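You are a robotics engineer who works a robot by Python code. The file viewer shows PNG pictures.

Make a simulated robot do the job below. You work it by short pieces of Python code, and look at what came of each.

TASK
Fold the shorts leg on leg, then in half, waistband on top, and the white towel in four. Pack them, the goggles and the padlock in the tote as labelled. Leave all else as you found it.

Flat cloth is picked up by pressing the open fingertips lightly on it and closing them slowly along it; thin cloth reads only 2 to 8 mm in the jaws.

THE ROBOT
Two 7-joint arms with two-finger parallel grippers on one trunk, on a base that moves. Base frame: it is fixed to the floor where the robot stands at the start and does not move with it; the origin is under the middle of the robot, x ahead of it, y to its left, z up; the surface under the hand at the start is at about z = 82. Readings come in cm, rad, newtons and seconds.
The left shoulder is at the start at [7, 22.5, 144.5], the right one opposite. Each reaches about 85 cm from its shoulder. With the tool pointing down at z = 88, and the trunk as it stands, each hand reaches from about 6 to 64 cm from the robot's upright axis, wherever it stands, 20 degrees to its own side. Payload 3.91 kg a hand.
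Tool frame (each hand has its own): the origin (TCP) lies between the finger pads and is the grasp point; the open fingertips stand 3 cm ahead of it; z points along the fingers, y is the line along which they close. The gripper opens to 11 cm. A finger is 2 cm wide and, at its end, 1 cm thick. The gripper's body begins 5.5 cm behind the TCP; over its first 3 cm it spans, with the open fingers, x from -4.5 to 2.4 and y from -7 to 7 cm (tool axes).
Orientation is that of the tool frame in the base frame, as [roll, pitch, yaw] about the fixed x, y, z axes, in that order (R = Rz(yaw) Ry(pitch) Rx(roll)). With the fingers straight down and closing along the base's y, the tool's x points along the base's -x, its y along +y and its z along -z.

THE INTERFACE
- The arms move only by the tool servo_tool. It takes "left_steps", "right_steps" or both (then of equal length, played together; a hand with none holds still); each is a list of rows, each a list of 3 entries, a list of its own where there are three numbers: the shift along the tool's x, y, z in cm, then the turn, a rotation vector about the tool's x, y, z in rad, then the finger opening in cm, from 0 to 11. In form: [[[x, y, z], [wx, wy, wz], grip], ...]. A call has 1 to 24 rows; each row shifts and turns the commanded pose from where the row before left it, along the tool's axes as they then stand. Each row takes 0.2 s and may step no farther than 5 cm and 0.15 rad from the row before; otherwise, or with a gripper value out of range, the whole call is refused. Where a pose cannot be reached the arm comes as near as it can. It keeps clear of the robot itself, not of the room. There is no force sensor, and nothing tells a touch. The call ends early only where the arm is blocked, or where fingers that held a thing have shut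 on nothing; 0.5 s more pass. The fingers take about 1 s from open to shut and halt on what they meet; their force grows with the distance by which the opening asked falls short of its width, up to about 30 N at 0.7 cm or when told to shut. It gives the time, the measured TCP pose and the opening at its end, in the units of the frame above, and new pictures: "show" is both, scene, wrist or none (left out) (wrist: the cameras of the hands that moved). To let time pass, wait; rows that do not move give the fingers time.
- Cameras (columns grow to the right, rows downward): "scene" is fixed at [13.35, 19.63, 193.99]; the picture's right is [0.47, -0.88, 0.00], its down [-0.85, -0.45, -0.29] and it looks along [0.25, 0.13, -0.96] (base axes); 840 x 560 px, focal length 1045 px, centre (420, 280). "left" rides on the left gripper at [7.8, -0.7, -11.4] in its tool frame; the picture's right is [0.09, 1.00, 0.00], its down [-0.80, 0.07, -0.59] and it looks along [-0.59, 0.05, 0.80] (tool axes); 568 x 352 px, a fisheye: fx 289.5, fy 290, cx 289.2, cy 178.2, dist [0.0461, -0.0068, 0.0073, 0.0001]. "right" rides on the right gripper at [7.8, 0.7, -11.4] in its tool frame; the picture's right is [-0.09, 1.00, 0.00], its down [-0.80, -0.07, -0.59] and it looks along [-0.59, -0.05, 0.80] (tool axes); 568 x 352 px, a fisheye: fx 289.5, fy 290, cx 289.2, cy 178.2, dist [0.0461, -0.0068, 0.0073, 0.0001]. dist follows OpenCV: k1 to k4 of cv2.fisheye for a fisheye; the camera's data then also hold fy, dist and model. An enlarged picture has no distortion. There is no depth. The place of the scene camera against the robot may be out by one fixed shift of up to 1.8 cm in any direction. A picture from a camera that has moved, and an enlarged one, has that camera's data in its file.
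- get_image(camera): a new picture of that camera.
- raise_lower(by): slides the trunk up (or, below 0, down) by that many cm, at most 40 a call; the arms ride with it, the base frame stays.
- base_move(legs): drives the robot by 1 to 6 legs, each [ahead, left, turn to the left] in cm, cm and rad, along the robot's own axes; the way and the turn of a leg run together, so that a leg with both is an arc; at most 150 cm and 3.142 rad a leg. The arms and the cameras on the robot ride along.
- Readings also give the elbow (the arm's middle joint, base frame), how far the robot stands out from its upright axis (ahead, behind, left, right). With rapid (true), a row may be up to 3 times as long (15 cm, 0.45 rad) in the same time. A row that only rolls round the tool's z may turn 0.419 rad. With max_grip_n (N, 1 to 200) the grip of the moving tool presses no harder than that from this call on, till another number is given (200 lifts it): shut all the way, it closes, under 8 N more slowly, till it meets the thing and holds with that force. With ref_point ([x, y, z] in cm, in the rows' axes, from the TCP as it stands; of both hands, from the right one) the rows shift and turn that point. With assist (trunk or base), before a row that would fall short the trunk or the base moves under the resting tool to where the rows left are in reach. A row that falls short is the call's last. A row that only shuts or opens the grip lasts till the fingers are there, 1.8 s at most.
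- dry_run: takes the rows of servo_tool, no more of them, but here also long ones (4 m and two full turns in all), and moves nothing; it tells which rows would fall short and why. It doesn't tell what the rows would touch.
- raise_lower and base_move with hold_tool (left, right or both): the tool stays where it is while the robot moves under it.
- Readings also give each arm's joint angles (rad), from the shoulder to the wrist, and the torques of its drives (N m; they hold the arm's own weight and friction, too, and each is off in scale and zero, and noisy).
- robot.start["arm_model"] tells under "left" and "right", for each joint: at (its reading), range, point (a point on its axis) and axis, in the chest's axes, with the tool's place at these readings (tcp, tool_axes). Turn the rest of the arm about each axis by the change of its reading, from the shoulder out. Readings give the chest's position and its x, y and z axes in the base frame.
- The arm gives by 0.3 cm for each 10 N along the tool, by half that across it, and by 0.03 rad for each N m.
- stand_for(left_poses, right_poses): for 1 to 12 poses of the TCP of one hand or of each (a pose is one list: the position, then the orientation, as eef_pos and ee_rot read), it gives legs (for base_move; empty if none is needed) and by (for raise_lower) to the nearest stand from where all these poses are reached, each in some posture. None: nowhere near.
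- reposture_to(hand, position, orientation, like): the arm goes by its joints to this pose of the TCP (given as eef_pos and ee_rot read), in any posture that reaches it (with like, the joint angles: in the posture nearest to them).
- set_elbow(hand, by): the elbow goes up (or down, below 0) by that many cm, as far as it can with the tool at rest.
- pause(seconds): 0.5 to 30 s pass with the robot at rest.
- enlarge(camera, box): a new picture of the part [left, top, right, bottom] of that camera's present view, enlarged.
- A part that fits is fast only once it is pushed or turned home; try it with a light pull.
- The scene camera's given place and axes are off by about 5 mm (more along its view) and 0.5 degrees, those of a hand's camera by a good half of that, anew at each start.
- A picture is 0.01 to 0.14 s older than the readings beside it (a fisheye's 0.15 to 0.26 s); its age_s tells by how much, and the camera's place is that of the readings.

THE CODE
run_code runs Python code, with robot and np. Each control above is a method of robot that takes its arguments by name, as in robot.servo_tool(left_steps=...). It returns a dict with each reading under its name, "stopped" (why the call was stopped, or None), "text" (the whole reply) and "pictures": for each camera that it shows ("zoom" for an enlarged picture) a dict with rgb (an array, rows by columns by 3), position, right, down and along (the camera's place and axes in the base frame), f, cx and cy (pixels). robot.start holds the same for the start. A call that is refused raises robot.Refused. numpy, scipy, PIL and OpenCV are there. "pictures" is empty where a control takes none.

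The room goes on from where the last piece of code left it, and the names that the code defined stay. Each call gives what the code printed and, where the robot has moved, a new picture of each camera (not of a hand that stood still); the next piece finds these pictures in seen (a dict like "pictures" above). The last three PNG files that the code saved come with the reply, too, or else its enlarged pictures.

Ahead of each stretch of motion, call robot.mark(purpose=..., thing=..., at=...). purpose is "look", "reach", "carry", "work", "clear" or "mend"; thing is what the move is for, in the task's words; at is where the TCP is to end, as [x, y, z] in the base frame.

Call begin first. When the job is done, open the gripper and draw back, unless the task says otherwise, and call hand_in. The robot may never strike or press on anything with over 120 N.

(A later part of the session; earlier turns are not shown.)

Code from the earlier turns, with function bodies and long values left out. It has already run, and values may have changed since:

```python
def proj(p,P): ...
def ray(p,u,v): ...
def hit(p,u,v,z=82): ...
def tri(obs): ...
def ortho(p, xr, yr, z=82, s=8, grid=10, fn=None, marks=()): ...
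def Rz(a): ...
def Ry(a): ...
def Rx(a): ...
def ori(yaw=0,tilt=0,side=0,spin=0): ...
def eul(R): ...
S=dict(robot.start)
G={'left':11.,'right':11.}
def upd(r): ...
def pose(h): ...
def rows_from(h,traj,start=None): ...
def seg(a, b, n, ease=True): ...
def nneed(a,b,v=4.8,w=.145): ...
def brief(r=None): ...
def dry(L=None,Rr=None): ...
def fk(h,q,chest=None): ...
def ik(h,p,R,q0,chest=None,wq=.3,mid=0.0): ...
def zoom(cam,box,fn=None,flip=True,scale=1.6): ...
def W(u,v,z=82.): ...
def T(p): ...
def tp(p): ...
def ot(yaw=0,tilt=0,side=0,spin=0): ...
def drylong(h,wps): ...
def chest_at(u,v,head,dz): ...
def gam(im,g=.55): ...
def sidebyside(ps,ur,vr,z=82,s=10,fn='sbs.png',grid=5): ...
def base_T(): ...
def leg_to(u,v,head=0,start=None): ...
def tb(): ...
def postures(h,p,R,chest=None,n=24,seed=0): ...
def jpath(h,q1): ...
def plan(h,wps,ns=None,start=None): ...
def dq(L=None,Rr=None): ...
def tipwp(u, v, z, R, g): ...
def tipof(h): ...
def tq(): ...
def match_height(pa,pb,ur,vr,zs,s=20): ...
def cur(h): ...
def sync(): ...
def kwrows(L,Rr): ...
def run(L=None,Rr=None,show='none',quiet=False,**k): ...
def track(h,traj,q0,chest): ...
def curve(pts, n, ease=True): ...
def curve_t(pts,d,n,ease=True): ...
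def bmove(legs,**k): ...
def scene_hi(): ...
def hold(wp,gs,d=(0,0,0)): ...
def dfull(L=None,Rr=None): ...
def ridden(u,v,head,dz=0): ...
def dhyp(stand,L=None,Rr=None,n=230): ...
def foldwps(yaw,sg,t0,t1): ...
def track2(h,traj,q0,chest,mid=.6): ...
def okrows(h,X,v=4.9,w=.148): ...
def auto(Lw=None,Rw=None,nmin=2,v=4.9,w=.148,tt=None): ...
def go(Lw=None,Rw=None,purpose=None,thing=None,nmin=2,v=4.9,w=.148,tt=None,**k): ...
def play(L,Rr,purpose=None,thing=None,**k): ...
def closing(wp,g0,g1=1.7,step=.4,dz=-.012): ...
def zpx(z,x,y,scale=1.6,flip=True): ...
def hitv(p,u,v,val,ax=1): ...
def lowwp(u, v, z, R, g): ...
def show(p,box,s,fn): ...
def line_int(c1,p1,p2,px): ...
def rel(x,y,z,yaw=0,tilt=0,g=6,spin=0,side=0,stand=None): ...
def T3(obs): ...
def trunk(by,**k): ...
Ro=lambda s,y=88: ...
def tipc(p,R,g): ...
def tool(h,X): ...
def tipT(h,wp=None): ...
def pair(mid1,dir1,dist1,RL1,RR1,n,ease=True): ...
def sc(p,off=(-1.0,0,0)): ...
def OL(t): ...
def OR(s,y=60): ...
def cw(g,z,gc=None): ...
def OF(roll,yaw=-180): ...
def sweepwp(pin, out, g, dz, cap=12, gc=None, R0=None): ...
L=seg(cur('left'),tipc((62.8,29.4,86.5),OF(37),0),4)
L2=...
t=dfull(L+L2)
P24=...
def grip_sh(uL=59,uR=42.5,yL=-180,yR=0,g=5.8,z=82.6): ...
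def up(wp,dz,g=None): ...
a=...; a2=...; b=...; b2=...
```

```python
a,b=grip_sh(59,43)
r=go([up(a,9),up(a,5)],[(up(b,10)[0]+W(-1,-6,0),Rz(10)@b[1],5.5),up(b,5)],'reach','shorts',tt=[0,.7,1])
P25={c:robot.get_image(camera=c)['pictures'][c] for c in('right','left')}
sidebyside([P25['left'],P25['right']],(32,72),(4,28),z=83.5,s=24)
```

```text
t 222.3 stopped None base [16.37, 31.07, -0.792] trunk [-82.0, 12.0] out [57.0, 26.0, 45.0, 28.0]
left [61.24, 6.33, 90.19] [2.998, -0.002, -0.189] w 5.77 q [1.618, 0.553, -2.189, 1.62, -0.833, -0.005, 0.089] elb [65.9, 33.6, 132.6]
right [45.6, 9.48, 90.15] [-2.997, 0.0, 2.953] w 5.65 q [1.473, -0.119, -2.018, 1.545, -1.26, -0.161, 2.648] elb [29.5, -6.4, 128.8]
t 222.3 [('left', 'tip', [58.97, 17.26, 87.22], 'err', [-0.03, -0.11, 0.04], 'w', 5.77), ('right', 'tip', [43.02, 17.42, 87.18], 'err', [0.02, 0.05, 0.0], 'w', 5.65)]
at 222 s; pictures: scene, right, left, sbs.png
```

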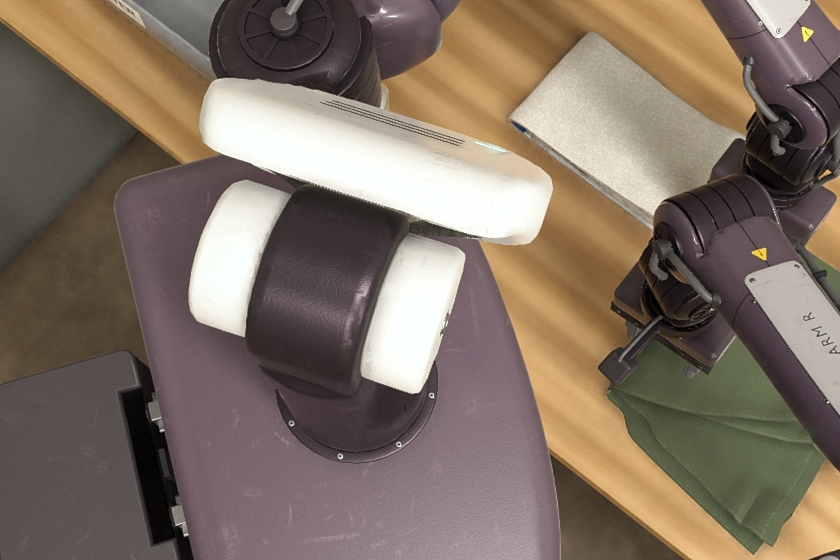

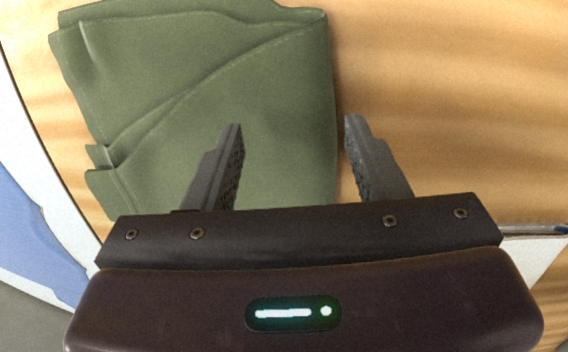

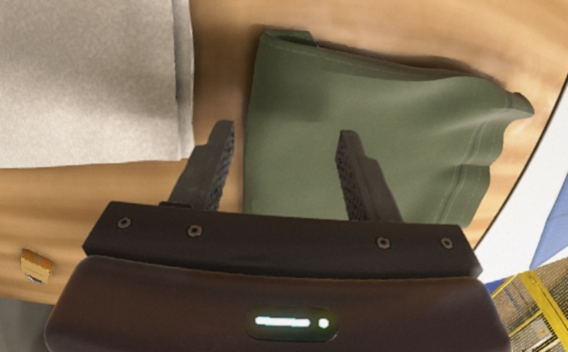

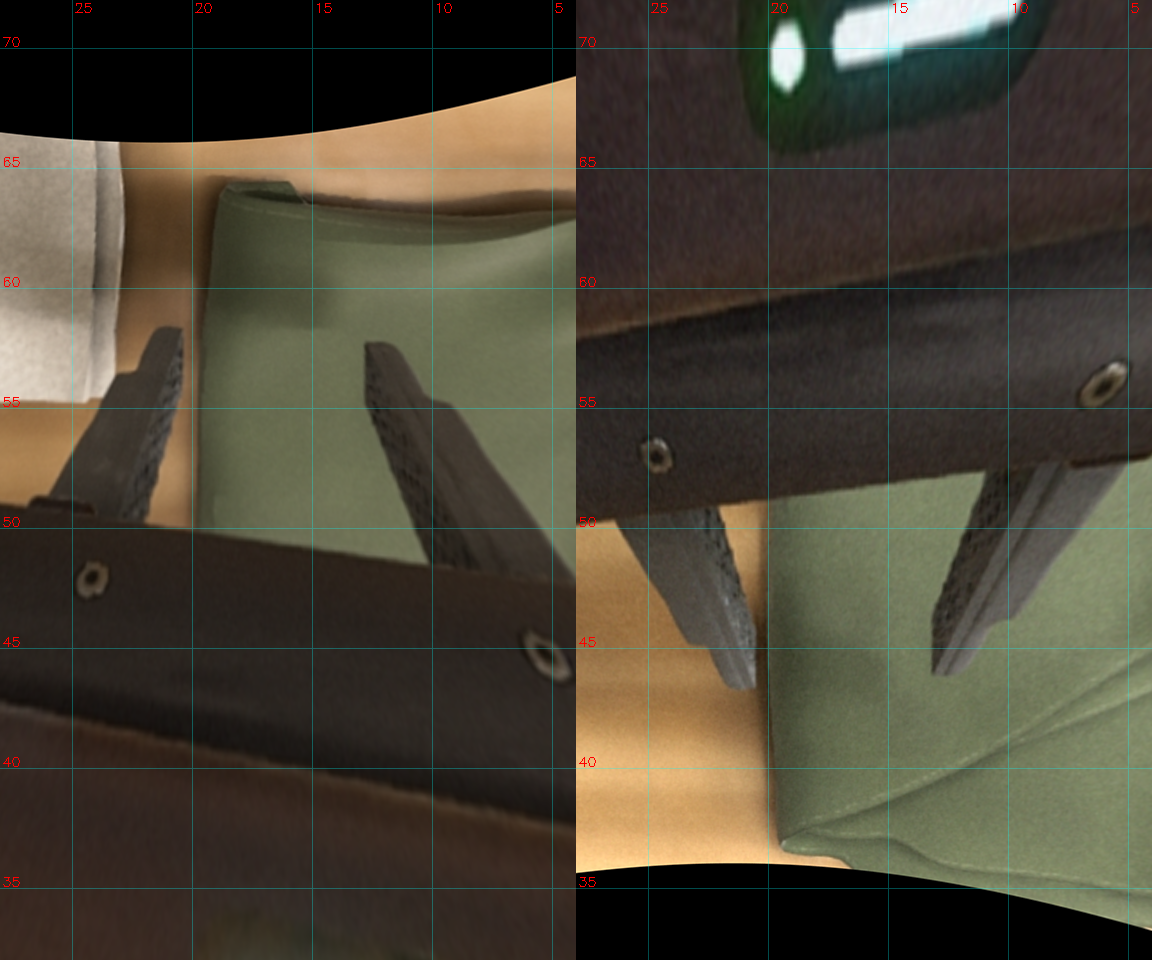

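```python
pl_,pr_=(59,14.7,82.6),(43,15.0,82.6)
def SW(g,gc=None,dz=0):
    return (sweepwp(np.add(pl_,(0,0,dz)),(0,1),g,.9,15,gc,OF(0,-180)),sweepwp(np.add(pr_,(0,0,dz)),(0,1),g,.9,15,gc,OF(0,0)))
a1,b1=SW(6.2,dz=2.2); a,b=SW(6.2)
L=seg(cur('left'),a1,2)+seg(a1,a,4); Rr=seg(cur('right'),b1,2)+seg(b1,b,4)
r=play(L,Rr,'reach','shorts',quiet=True)
if r:
    gs=[5.7,5.2,4.7,4.2,3.7,3.2,2.7,2.2,0,0,0,0]; ga=[6.2,5.8,5.3,4.8,4.3,3.8,3.3,2.8,2.4,2.0,1.8,1.7]
    X=[SW(a_,g) for g,a_ in zip(gs,ga)]
    r=play([x[0] for x in X],[x[1] for x in X],'work','shorts')
    zl=zoom('left',[150,0,430,210],'z1.png'); zr=zoom('right',[150,0,430,210],'z2.png')
```

```text
t 223.7 [('left', 'tip', [58.95, 17.66, 82.54], 'err', [-0.06, -0.12, 0.36], 'w', 6.18), ('right', 'tip', [43.0, 18.18, 82.53], 'err', [-0.01, 0.11, 0.35], 'w', 6.21)]
t 226.9 stopped None base [16.37, 31.06, -0.792] trunk [-82.0, 12.0] out [57.0, 26.0, 46.0, 29.0]
left [60.84, 4.78, 85.95] [2.871, 0.004, -0.19] w 0.9 q [1.445, 0.578, -2.126, 1.524, -0.674, -0.068, -0.038] elb [65.8, 34.5, 128.4]
right [45.54, 8.37, 85.85] [-2.876, 0.009, 2.95] w 0.78 q [1.377, -0.22, -2.121, 1.375, -1.265, -0.236, 2.632] elb [30.7, -3.6, 126.1]
t 226.9 [('left', 'tip', [58.85, 15.29, 83.06], 'err', [-0.13, -0.2, 0.67], 'w', 0.9), ('right', 'tip', [43.19, 15.97, 82.95], 'err', [0.16, 0.16, 0.57], 'w', 0.78)]
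at 227 s; pictures: scene, right, left, z1.png, z2.png
```

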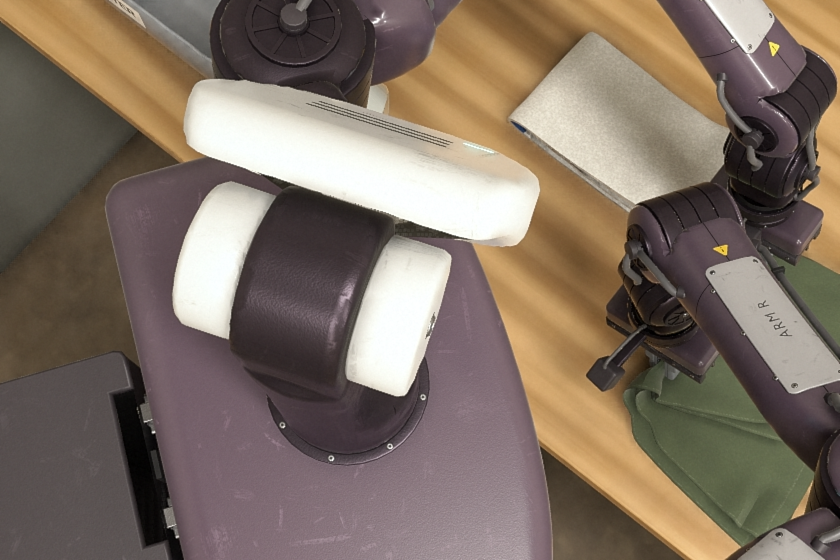

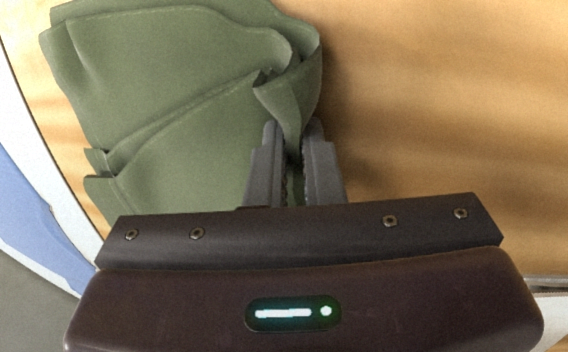

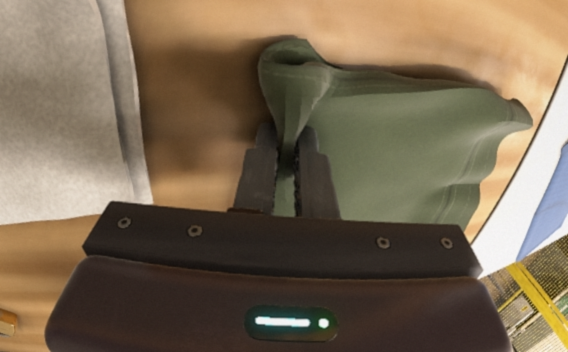

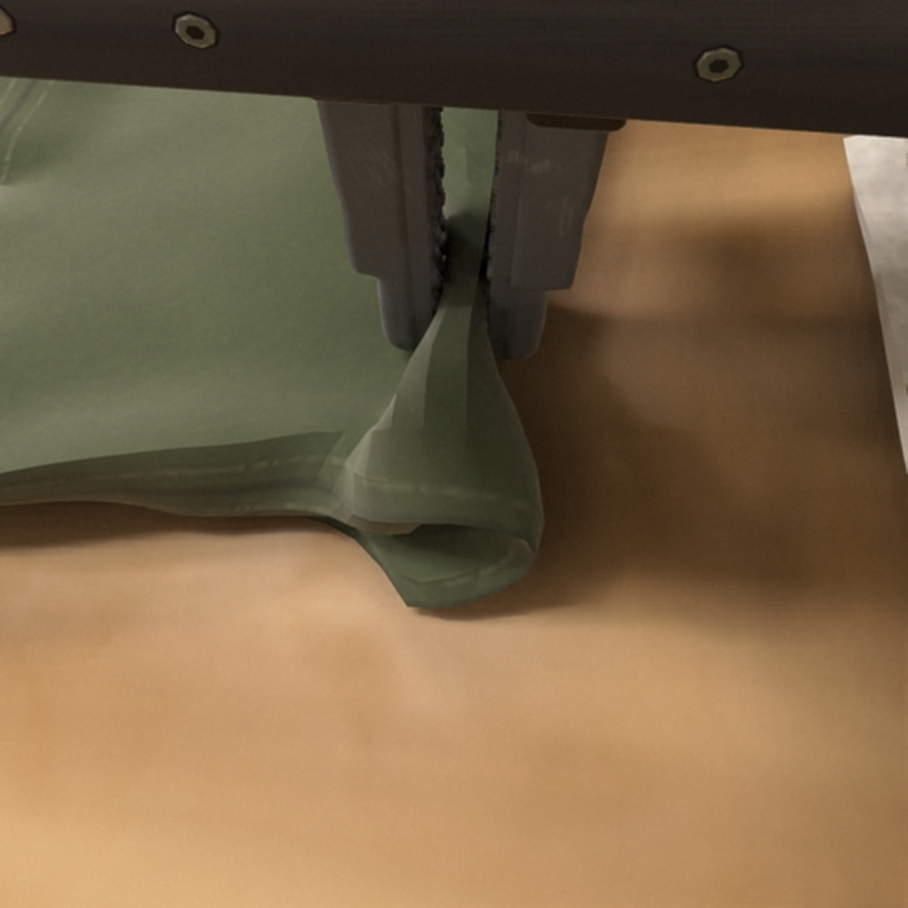

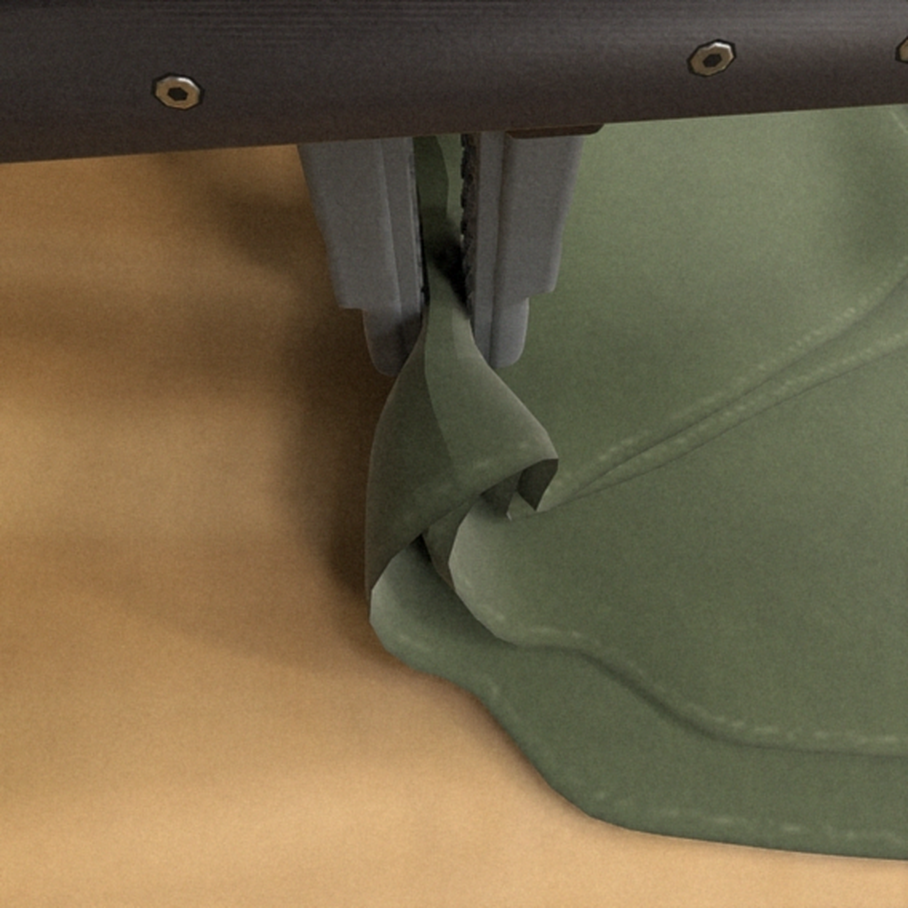

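```python
def SH(v,z,ro): return tipc((59,v,z),OF(ro,-180),0),tipc((43,v+.5,z),OF(ro,0),0)
X=[SH(14.3,88,-12),SH(10,98,-5),SH(8,106,0),SH(8,114,0)]
r=go([x[0] for x in X],[x[1] for x in X],'carry','shorts',nmin=14,tt=[0,.2,.5,.75,1])
```

```text
t 230.8 stopped None base [16.37, 31.07, -0.792] trunk [-82.0, 12.0] out [64.0, 26.0, 34.0, 36.0]
left [59.27, -3.26, 116.98] [-3.14, 0.002, -0.19] w 0.78 q [2.138, 0.176, -2.107, 1.354, -1.285, 0.63, 0.148] elb [57.7, 26.5, 147.6]
right [43.76, 0.3, 116.98] [-3.138, -0.002, 2.951] w 0.75 q [2.227, 0.284, -1.923, 1.885, -1.23, 0.545, 2.552] elb [17.0, -10.8, 149.8]
t 230.8 [('left', 'tip', [58.83, 7.91, 113.98], 'err', [-0.17, -0.1, -0.02], 'w', 0.78), ('right', 'tip', [42.92, 8.48, 113.98], 'err', [-0.07, -0.01, -0.02], 'w', 0.75)]
at 231 s; pictures: scene, right, left
```

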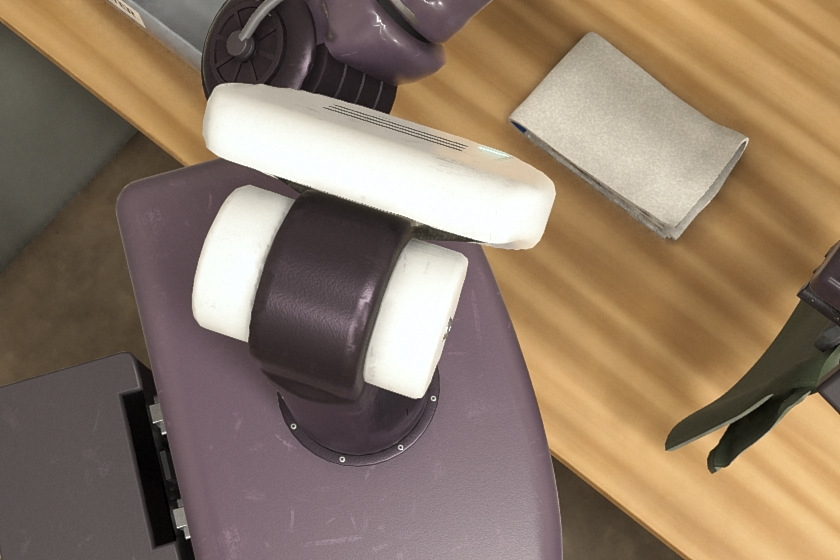

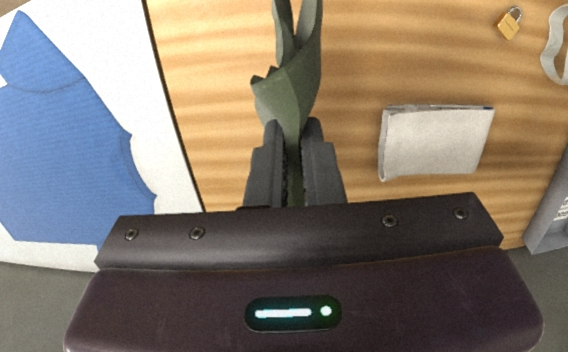

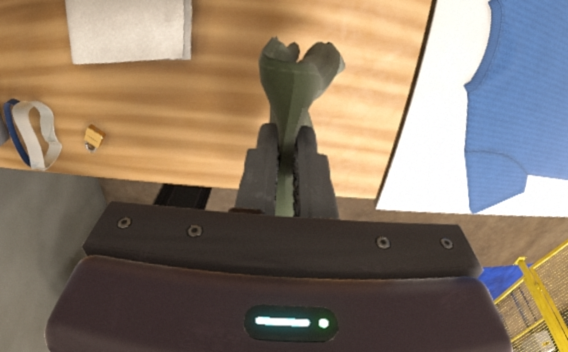

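```python
def TT(u,z,ro,g=0,vl=103.7): return tipc((u,vl,z),Rz(90)@OF(ro,-180),g),tipc((u-.5,vl-16,z),Rz(90)@OF(ro,0),g)
seqs=[TT(65,112,-10),TT(65,104,-10),TT(57,94,-12),TT(50,87,-15),TT(47.8,83.6,-15),TT(46,95,0,5)]
for st in [(16,62,30),(18,60,35),(18,64,35),(20,66,25),(17,60,42),(20,70,25),(20,72,15),(18,66,40)]:
    c=ridden(*st)
    res=track2('left',[x[0] for x in seqs],S['left_joint angles'],chest_at(*st,-12),mid=.3)
    ch=chest_at(*st,-12); elv=max(T(ch[0]+ch[1]@r_[3])[1] for r_ in res)
    print(st,np.round(T(c['left'][0])),'elbow v',round(elv),dhyp(st,[x[0] for x in seqs],[x[1] for x in seqs],n=130))
```

```text
(16, 62, 30) [ 60.  95. 117.] elbow v 114 every row is in reach
(18, 60, 35) [ 59.  97. 117.] elbow v 111 every row is in reach
(18, 64, 35) [ 59. 101. 117.] elbow v 115 every row is in reach
(20, 66, 25) [ 67.  95. 117.] elbow v 119 every row is in reach
(17, 60, 42) [ 53. 101. 117.] elbow v 109 every row is in reach
(20, 70, 25) [ 67.  99. 117.] elbow v 122 every row is in reach
(20, 72, 15) [ 71.  93. 117.] elbow v 125 every row is in reach
(18, 66, 40) [ 56. 106. 117.] elbow v 115 every row is in reach
at 233 s; pictures: scene
```

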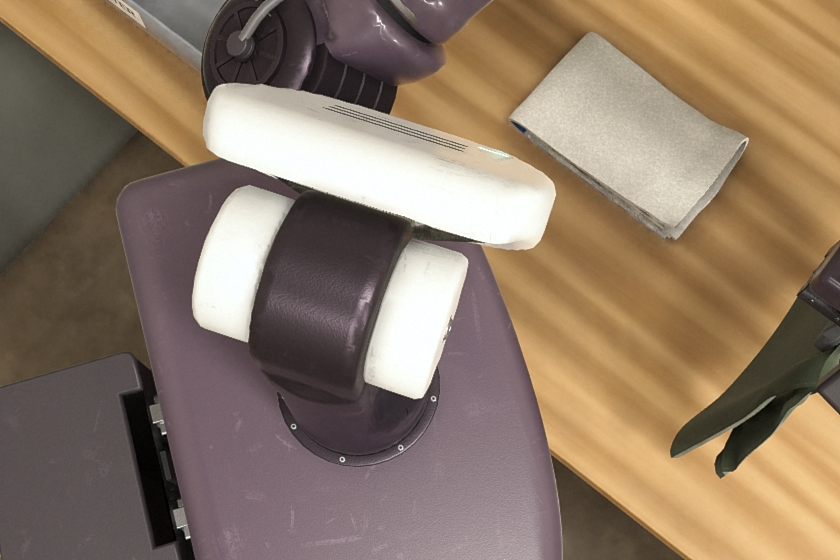

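```python
import inspect
print(base_T(), tipT('left'), tipT('right'), G)
print(S.keys())
p=robot.get_image(camera='scene')
from PIL import Image
Image.fromarray(p['pictures']['scene']['rgb']).save('s.png')
```

```text
(np.float64(10.258104850250168), np.float64(33.58709699990867), np.float64(-34.5782573743612)) [ 59.   8. 114.] [ 43.    8.5 114. ] {'left': 0.0, 'right': 0.0}
dict_keys(['stopped', 'text', 'time', 'left_eef_pos', 'left_ee_rot', 'left_gripper_width', 'left_joint angles', 'left_joint torques', 'left_elbow', 'right_eef_pos', 'right_ee_rot', 'right_gripper_width', 'right_joint angles', 'right_joint torques', 'right_elbow', 'trunk travel left (down, up)', 'robot x, y, heading', 'stands out', 'chest position', 'chest axes', 'pictures', 'arm_model', "left joints allow a turn about the tool's z of", "right joints allow a turn about the tool's z of"])
at 233 s; pictures: s.png
```

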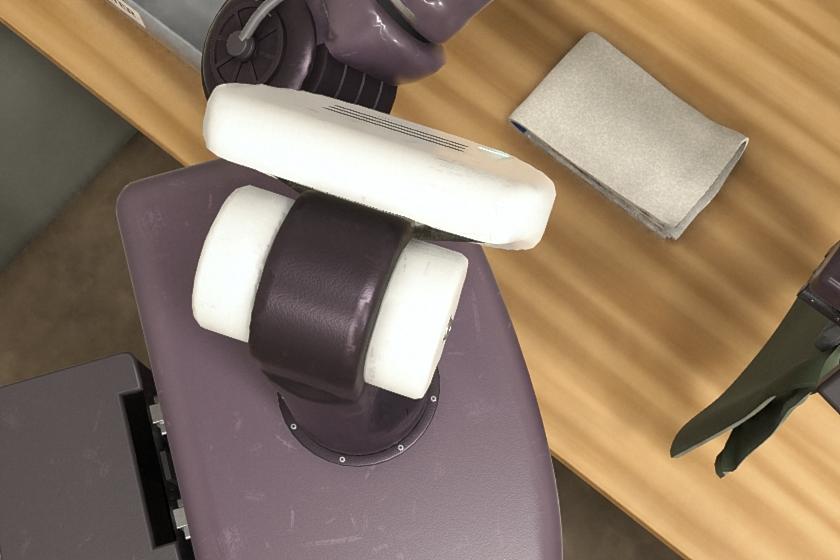

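```python
for s in seqs: print([ (np.round(T(w[0]),1).tolist(),w[2]) for w in s])
print(S['trunk travel left (down, up)'],S['stands out'],T(S['left_elbow']),T(S['right_elbow']))
for st in [(18,60,35),(17,60,42)]:
    c=ridden(*st)
    print(st,[np.round(T(c[h][0]),1) for h in c])
    print(dhyp(st,[s[0] for s in seqs],[s[1] for s in seqs]))
```

```text
[([64.5, 103.7, 115.0], 0), ([64.0, 87.7, 115.0], 0)]
[([64.5, 103.7, 107.0], 0), ([64.0, 87.7, 107.0], 0)]
[([56.4, 103.7, 96.9], 0), ([55.9, 87.7, 96.9], 0)]
[([49.2, 103.7, 89.9], 0), ([48.7, 87.7, 89.9], 0)]
[([47.0, 103.7, 86.5], 0), ([46.5, 87.7, 86.5], 0)]
[([46.0, 103.7, 98.0], 5), ([45.5, 87.7, 98.0], 5)]
[-82.0, 12.0] [64.0, 26.0, 34.0, 36.0] [ 51.71236953  36.842514   147.6       ] [ 18.72260146  -7.42321996 149.8       ]
(18, 60, 35) [array([ 59. ,  96.8, 117. ]), array([ 52.9,  81.9, 117. ])]
every row is in reach
(17, 60, 42) [array([ 53.2, 101.5, 117. ]), array([ 49.,  86., 117.])]
every row is in reach
at 233 s; pictures: scene
```

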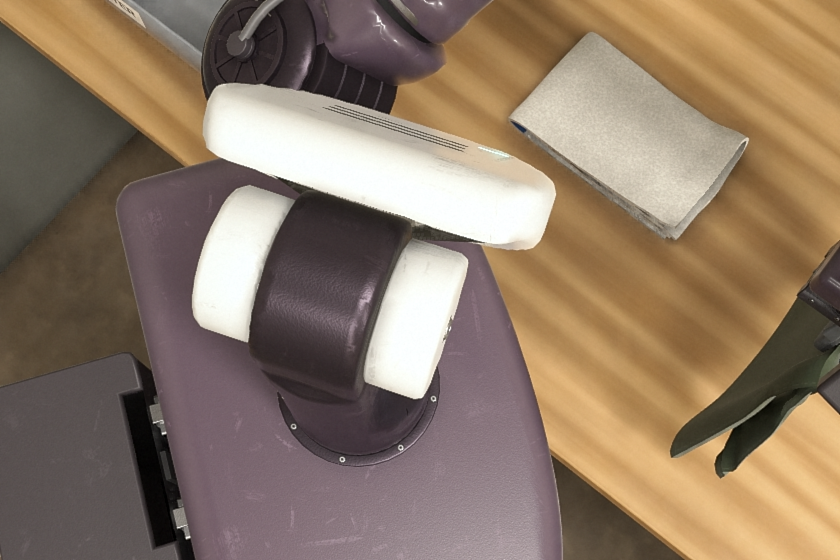

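```python
robot.mark(purpose='carry',thing='shorts',at=W(52.9,81.9,117).tolist())
r=bmove([leg_to(18,60,35)])
print(T(S['left_elbow']),T(S['right_elbow']))
L,Rr=auto([s[0] for s in seqs[:5]],[s[1] for s in seqs[:5]],nmin=10)
print(len(L),dq(L,Rr))
```

```text
t 237.0 stopped None base [28.91, 56.18, 0.396] trunk [-81.9, 12.1] out [64.0, 26.0, 34.0, 36.0]
left [77.29, 83.33, 117.0] [-3.138, 0.002, 1.0] w 0.75 q [2.14, 0.176, -2.108, 1.354, -1.285, 0.634, 0.147] elb [49.1, 92.8, 147.6]
right [68.26, 70.23, 116.93] [-3.14, -0.003, -2.136] w 0.72 q [2.225, 0.286, -1.923, 1.887, -1.229, 0.545, 2.548] elb [68.7, 41.2, 149.7]
base(T) [17.87 60.6  33.49] [('left', [60.31, 96.34, 117.0], 0.75), ('right', [53.89, 81.78, 116.93], 0.72)]
[ 30.84131802 100.35667941 147.6       ] [ 59.76302396  53.34333104 149.7       ]
14 every row is in reach
at 237 s; pictures: scene, right, left
```

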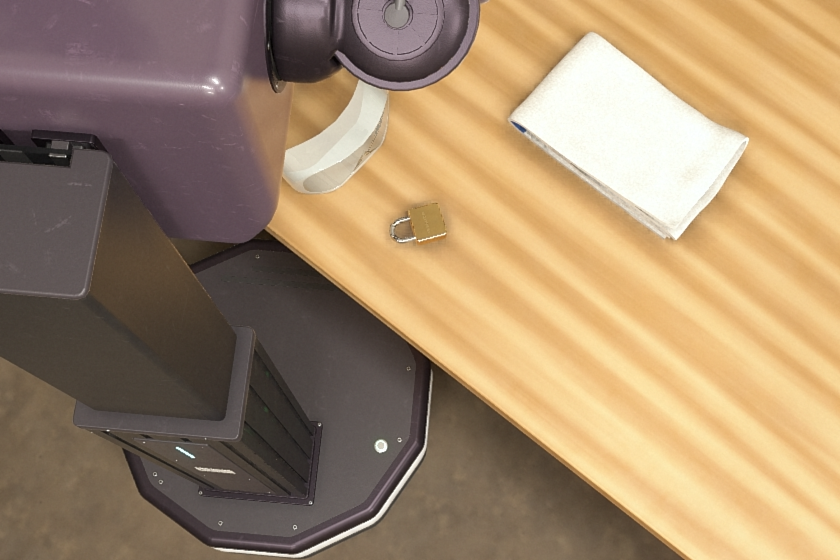

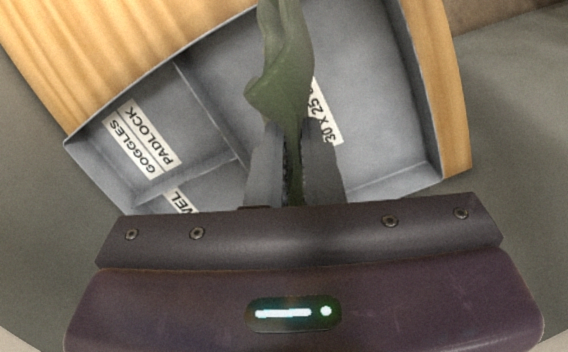

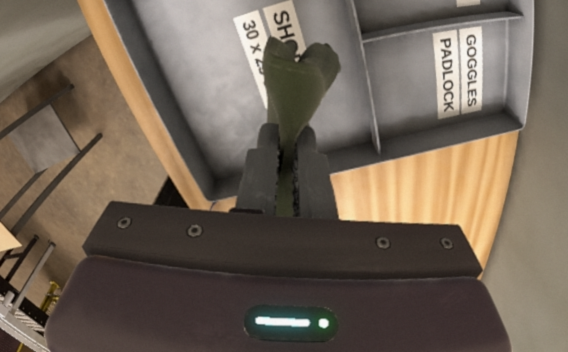

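```python
pl=robot.get_image(camera='left')['pictures']['left']; pr=robot.get_image(camera='right')['pictures']['right']
print(T(pl['position']),T(pr['position']))
sidebyside([pl,pr],(30,105),(65,122),z=89,s=9,fn='sbs.png')
```

```text
[ 62.63025649 103.7942208  128.29      ] [ 50.50820601  74.74829179 128.3       ]
at 241 s; pictures: sbs.png
```

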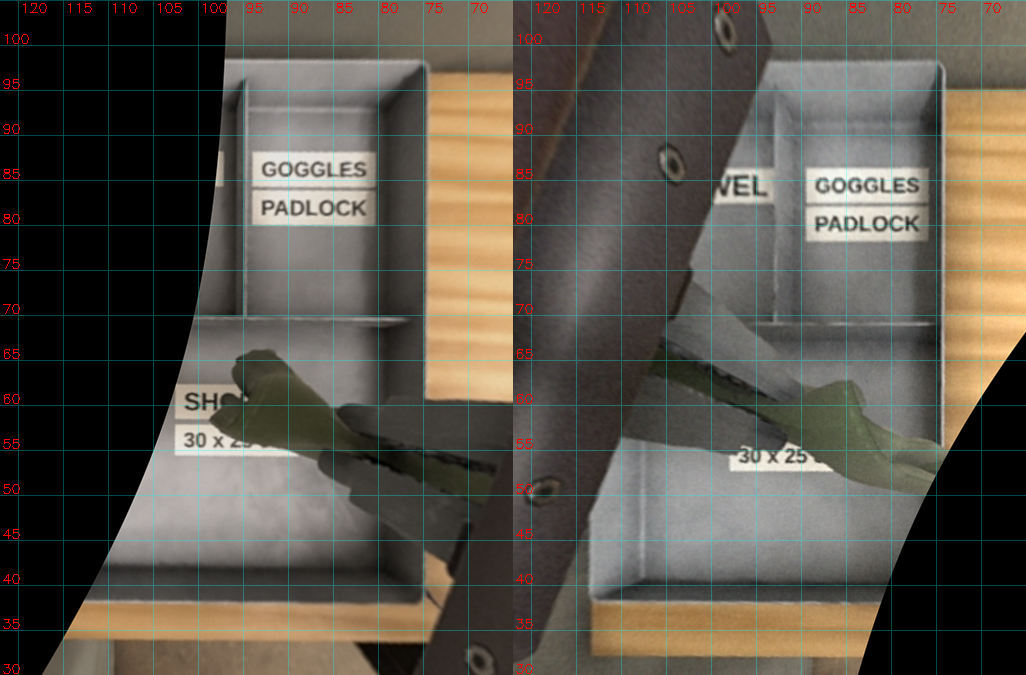

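```python
a=TT(63,111.5,-6); b=TT(64,105.5,-8)
r=go([a[0],b[0]],[a[1],b[1]],'carry','shorts',nmin=7,show='wrist')
print(T(S['left_elbow']),T(S['right_elbow']))
pl=robot.get_image(camera='left')['pictures']['left']; pr=robot.get_image(camera='right')['pictures']['right']
zl=zoom('left',[130,0,430,200],'zl.png'); zr=zoom('right',[130,0,430,200],'zr.png')
```

```text
t 243.6 stopped None base [28.91, 56.18, 0.396] trunk [-81.9, 12.1] out [67.0, 26.0, 37.0, 30.0]
left [82.0, 89.92, 108.42] [3.006, -0.002, 1.379] w 0.75 q [1.909, 0.278, -2.112, 1.222, -1.119, 0.401, 0.393] elb [50.0, 96.5, 141.2]
right [78.47, 74.34, 108.45] [-3.004, 0.004, -1.759] w 0.72 q [2.089, 0.066, -2.203, 1.534, -1.059, 0.408, 2.019] elb [69.0, 48.1, 146.3]
t 243.6 [('left', 'tip', [64.1, 103.7, 105.45], 'err', [0.12, -0.01, -0.05], 'w', 0.75), ('right', 'tip', [63.56, 87.74, 105.48], 'err', [0.07, 0.03, -0.02], 'w', 0.72)]
[ 31.03206568 104.15978542 141.2       ] [ 58.76477907  60.17732747 146.3       ]
at 245 s; pictures: scene, right, left, zl.png, zr.png
```

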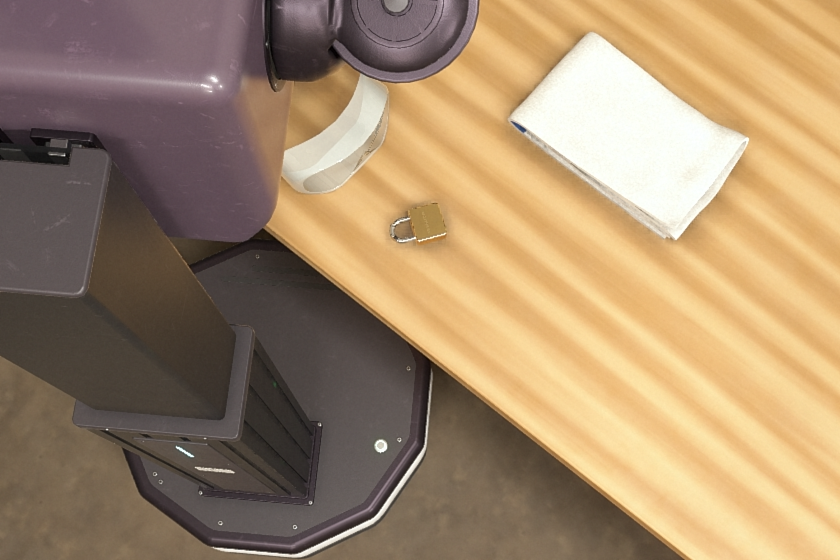

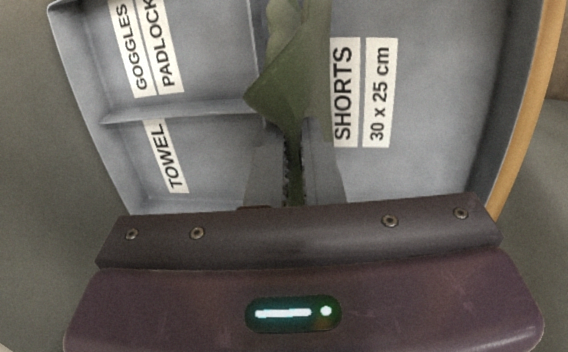

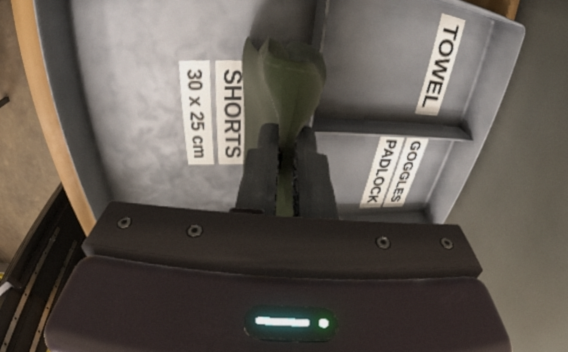

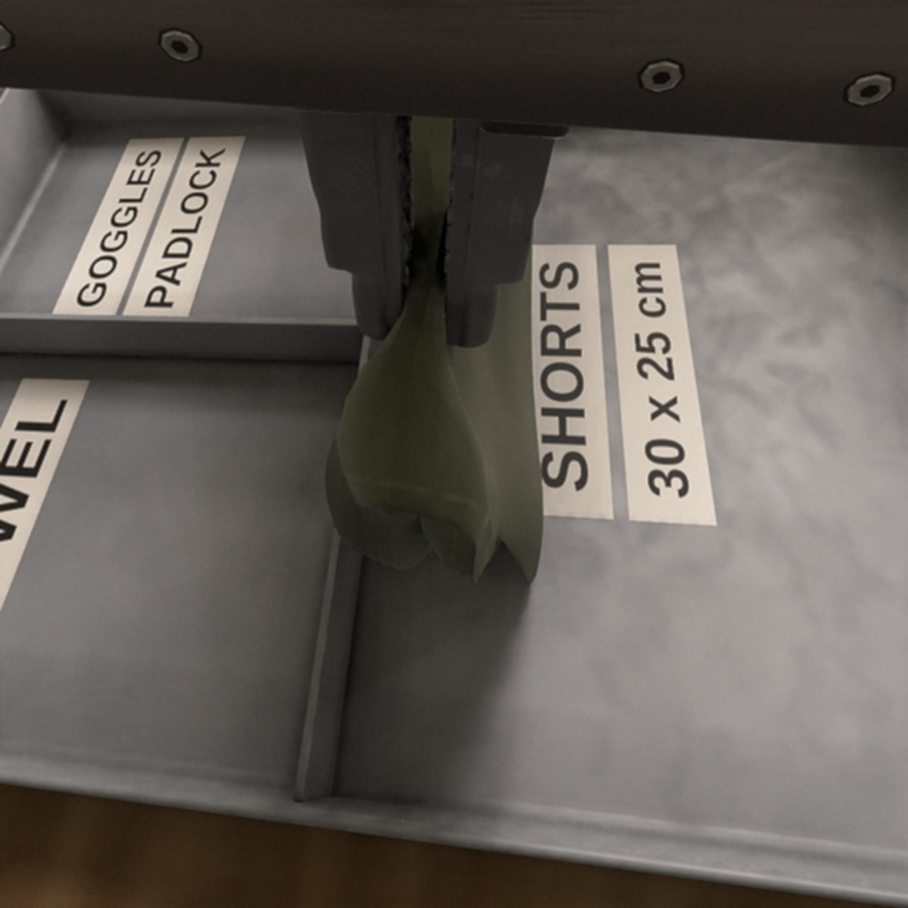

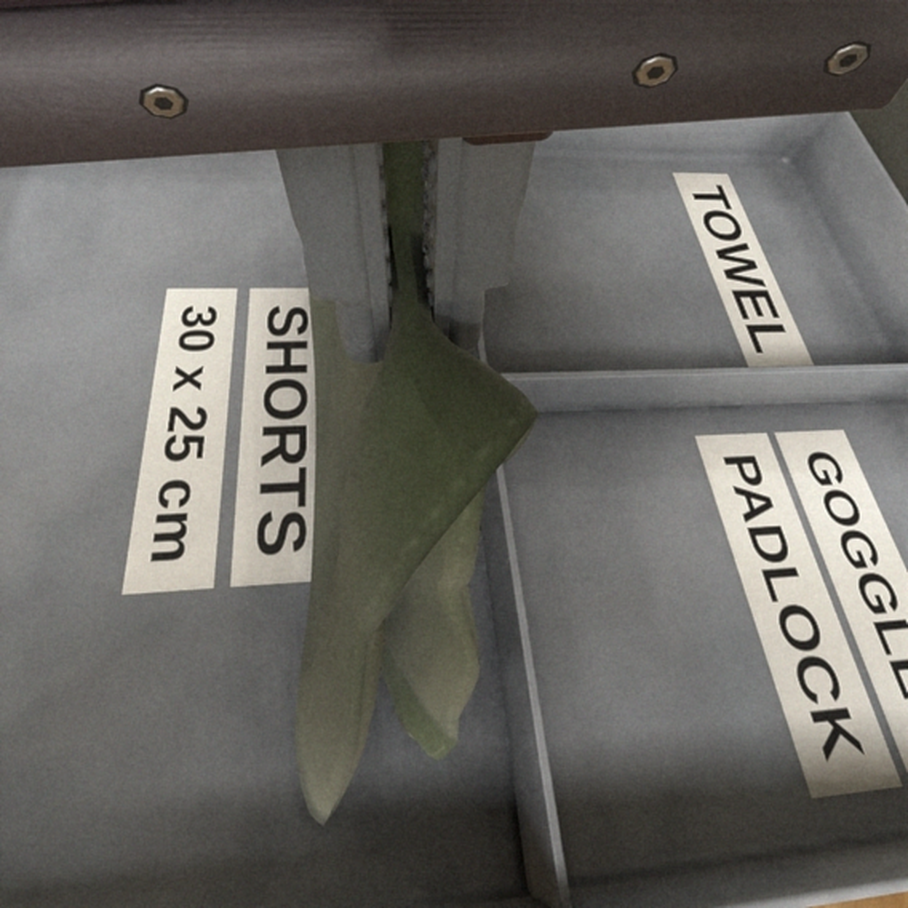

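```python
for z in (84,86,88,92):
    print(z,'L leg',np.round(T(hit(zl,*zpx(zl,533,582),z)),1),'L mid',np.round(T(hit(zl,*zpx(zl,476,580),z)),1),'L waist',np.round(T(hit(zl,*zpx(zl,400,565),z)),1),
      'R leg',np.round(T(hit(zr,*zpx(zr,322,824),z)),1),'R waist',np.round(T(hit(zr,*zpx(zr,440,758),z)),1),np.round(T(hit(zr,*zpx(zr,478,660),z)),1))
print('div',T(hit(zl,*zpx(zl,300,797),87)),T(hit(zr,*zpx(zr,562,890),87)))
print('legedge',T(hit(zl,*zpx(zl,531,260),86)),T(hit(zr,*zpx(zr,310,300),86)))
```

```text
84 L leg [ 61.8 105.6  84. ] L mid [ 64.3 105.7  84. ] L waist [ 67.8 105.3  84. ] R leg [62.  77.5 84. ] R waist [66.7 79.1 84. ] [68.7 82.3 84. ]
86 L leg [ 61.7 105.9  86. ] L mid [ 64.1 106.   86. ] L waist [ 67.5 105.6  86. ] R leg [61.9 77.7 86. ] R waist [66.4 79.1 86. ] [68.3 82.1 86. ]
88 L leg [ 61.7 106.2  88. ] L mid [ 64.  106.3  88. ] L waist [ 67.1 106.   88. ] R leg [61.9 77.8 88. ] R waist [66.1 79.2 88. ] [67.9 82.  88. ]
92 L leg [ 61.7 106.9  92. ] L mid [ 63.7 107.   92. ] L waist [ 66.4 106.7  92. ] R leg [61.8 78.  92. ] R waist [65.4 79.3 92. ] [67.  81.7 92. ]
div [ 70.16593895 113.65037419  87.        ] [70.06731082 75.18593898 87.        ]
legedge [61.70176729 89.83713507 86.        ] [61.44607553 99.03967843 86.        ]
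at 245 s; pictures: none, as the robot has not moved
```

```python
ws=[TT(66,103.7,-8,0,104.1),TT(67.8,102.7,-9,0,104.4),TT(63,99.6,-11,0,104.5),TT(55.5,94.5,-13,0,104.5),TT(49.5,88.8,-15,0,104.5),TT(46.4,84.3,-15,0,104.5)]
r=go([w[0] for w in ws],[w[1] for w in ws],'carry','shorts',nmin=17,show='wrist')
print(T(S['left_elbow']),T(S['right_elbow']))
zl=zoom('left',[100,0,470,220],'zl.png'); zr=zoom('right',[100,0,470,220],'zr.png')
```

```text
t 250.5 stopped None base [28.91, 56.18, 0.396] trunk [-81.9, 12.1] out [52.0, 26.0, 52.0, 29.0]
left [64.45, 94.09, 87.2] [2.875, 0.002, 1.381] w 0.75 q [1.473, 0.862, -2.124, 1.749, -0.693, -0.23, 0.208] elb [37.3, 107.5, 129.4]
right [60.98, 78.57, 87.28] [-2.88, 0.0, -1.761] w 0.7 q [1.424, -0.276, -2.11, 1.37, -1.227, -0.248, 2.29] elb [66.2, 58.0, 127.3]
t 250.5 [('left', 'tip', [46.47, 104.49, 84.3], 'err', [0.05, 0.0, 0.0], 'w', 0.75), ('right', 'tip', [45.95, 88.6, 84.38], 'err', [0.05, 0.1, 0.08], 'w', 0.7)]
[ 16.49582313 112.58520249 129.4       ] [ 54.15929975  69.37730357 127.3       ]
at 250 s; pictures: scene, right, left, zl.png, zr.png
```

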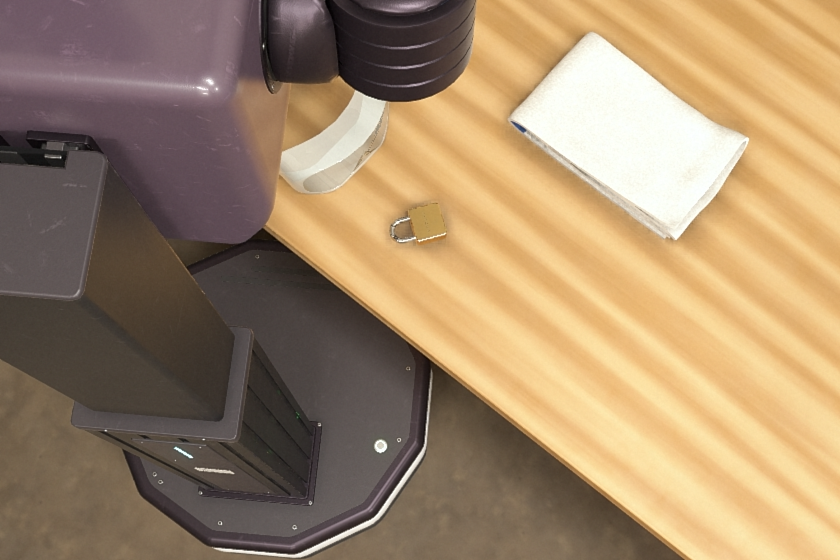

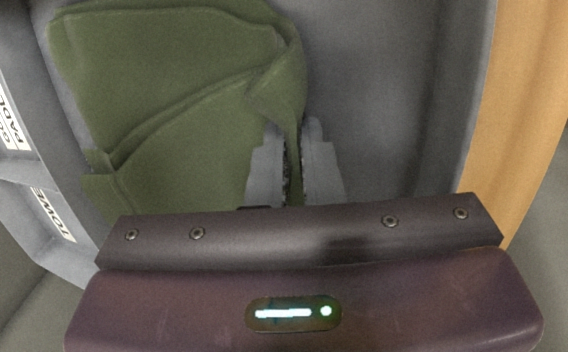

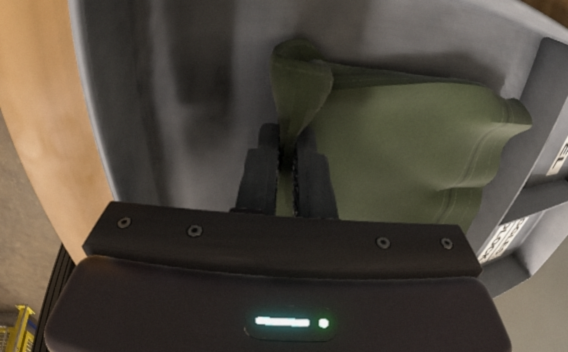

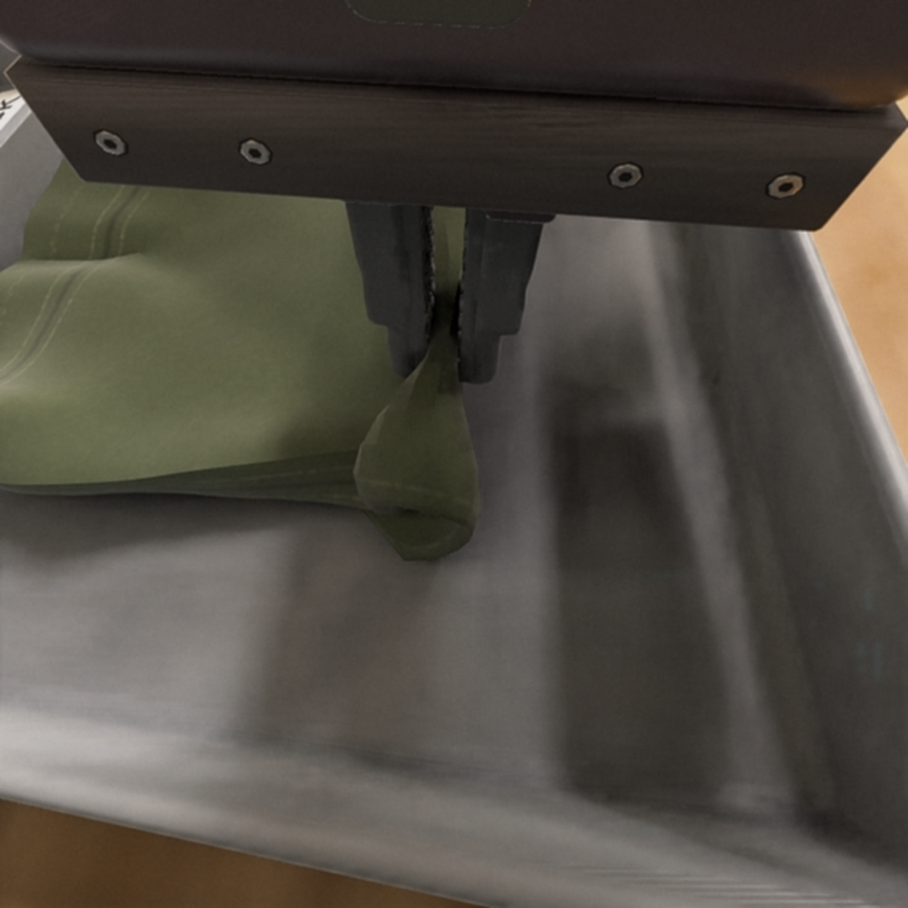

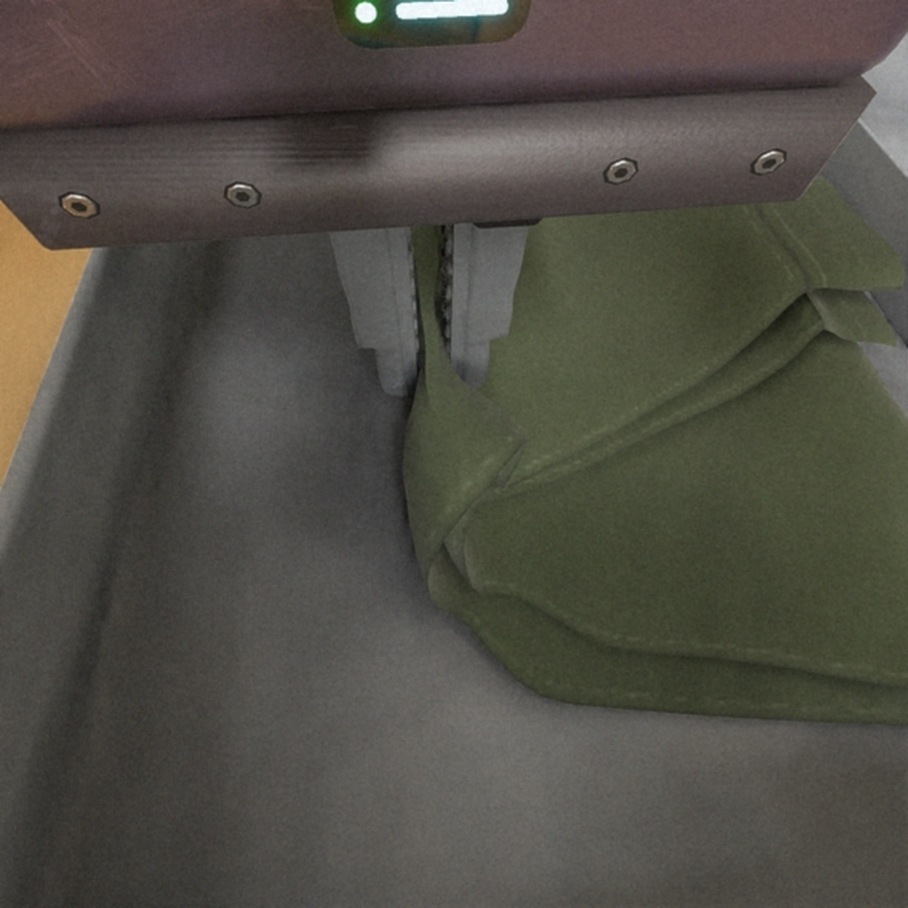

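```python
pl=robot.get_image(camera='left')['pictures']['left']; pr=robot.get_image(camera='right')['pictures']['right']
sidebyside([pl,pr],(35,75),(72,116),z=83.3,s=14,fn='sbs.png')
zl=zoom('left',[330,20,568,258],'zl.png'); zr=zoom('right',[0,0,260,260],'zr.png')
```

```text
at 250 s; pictures: sbs.png, zl.png, zr.png
```

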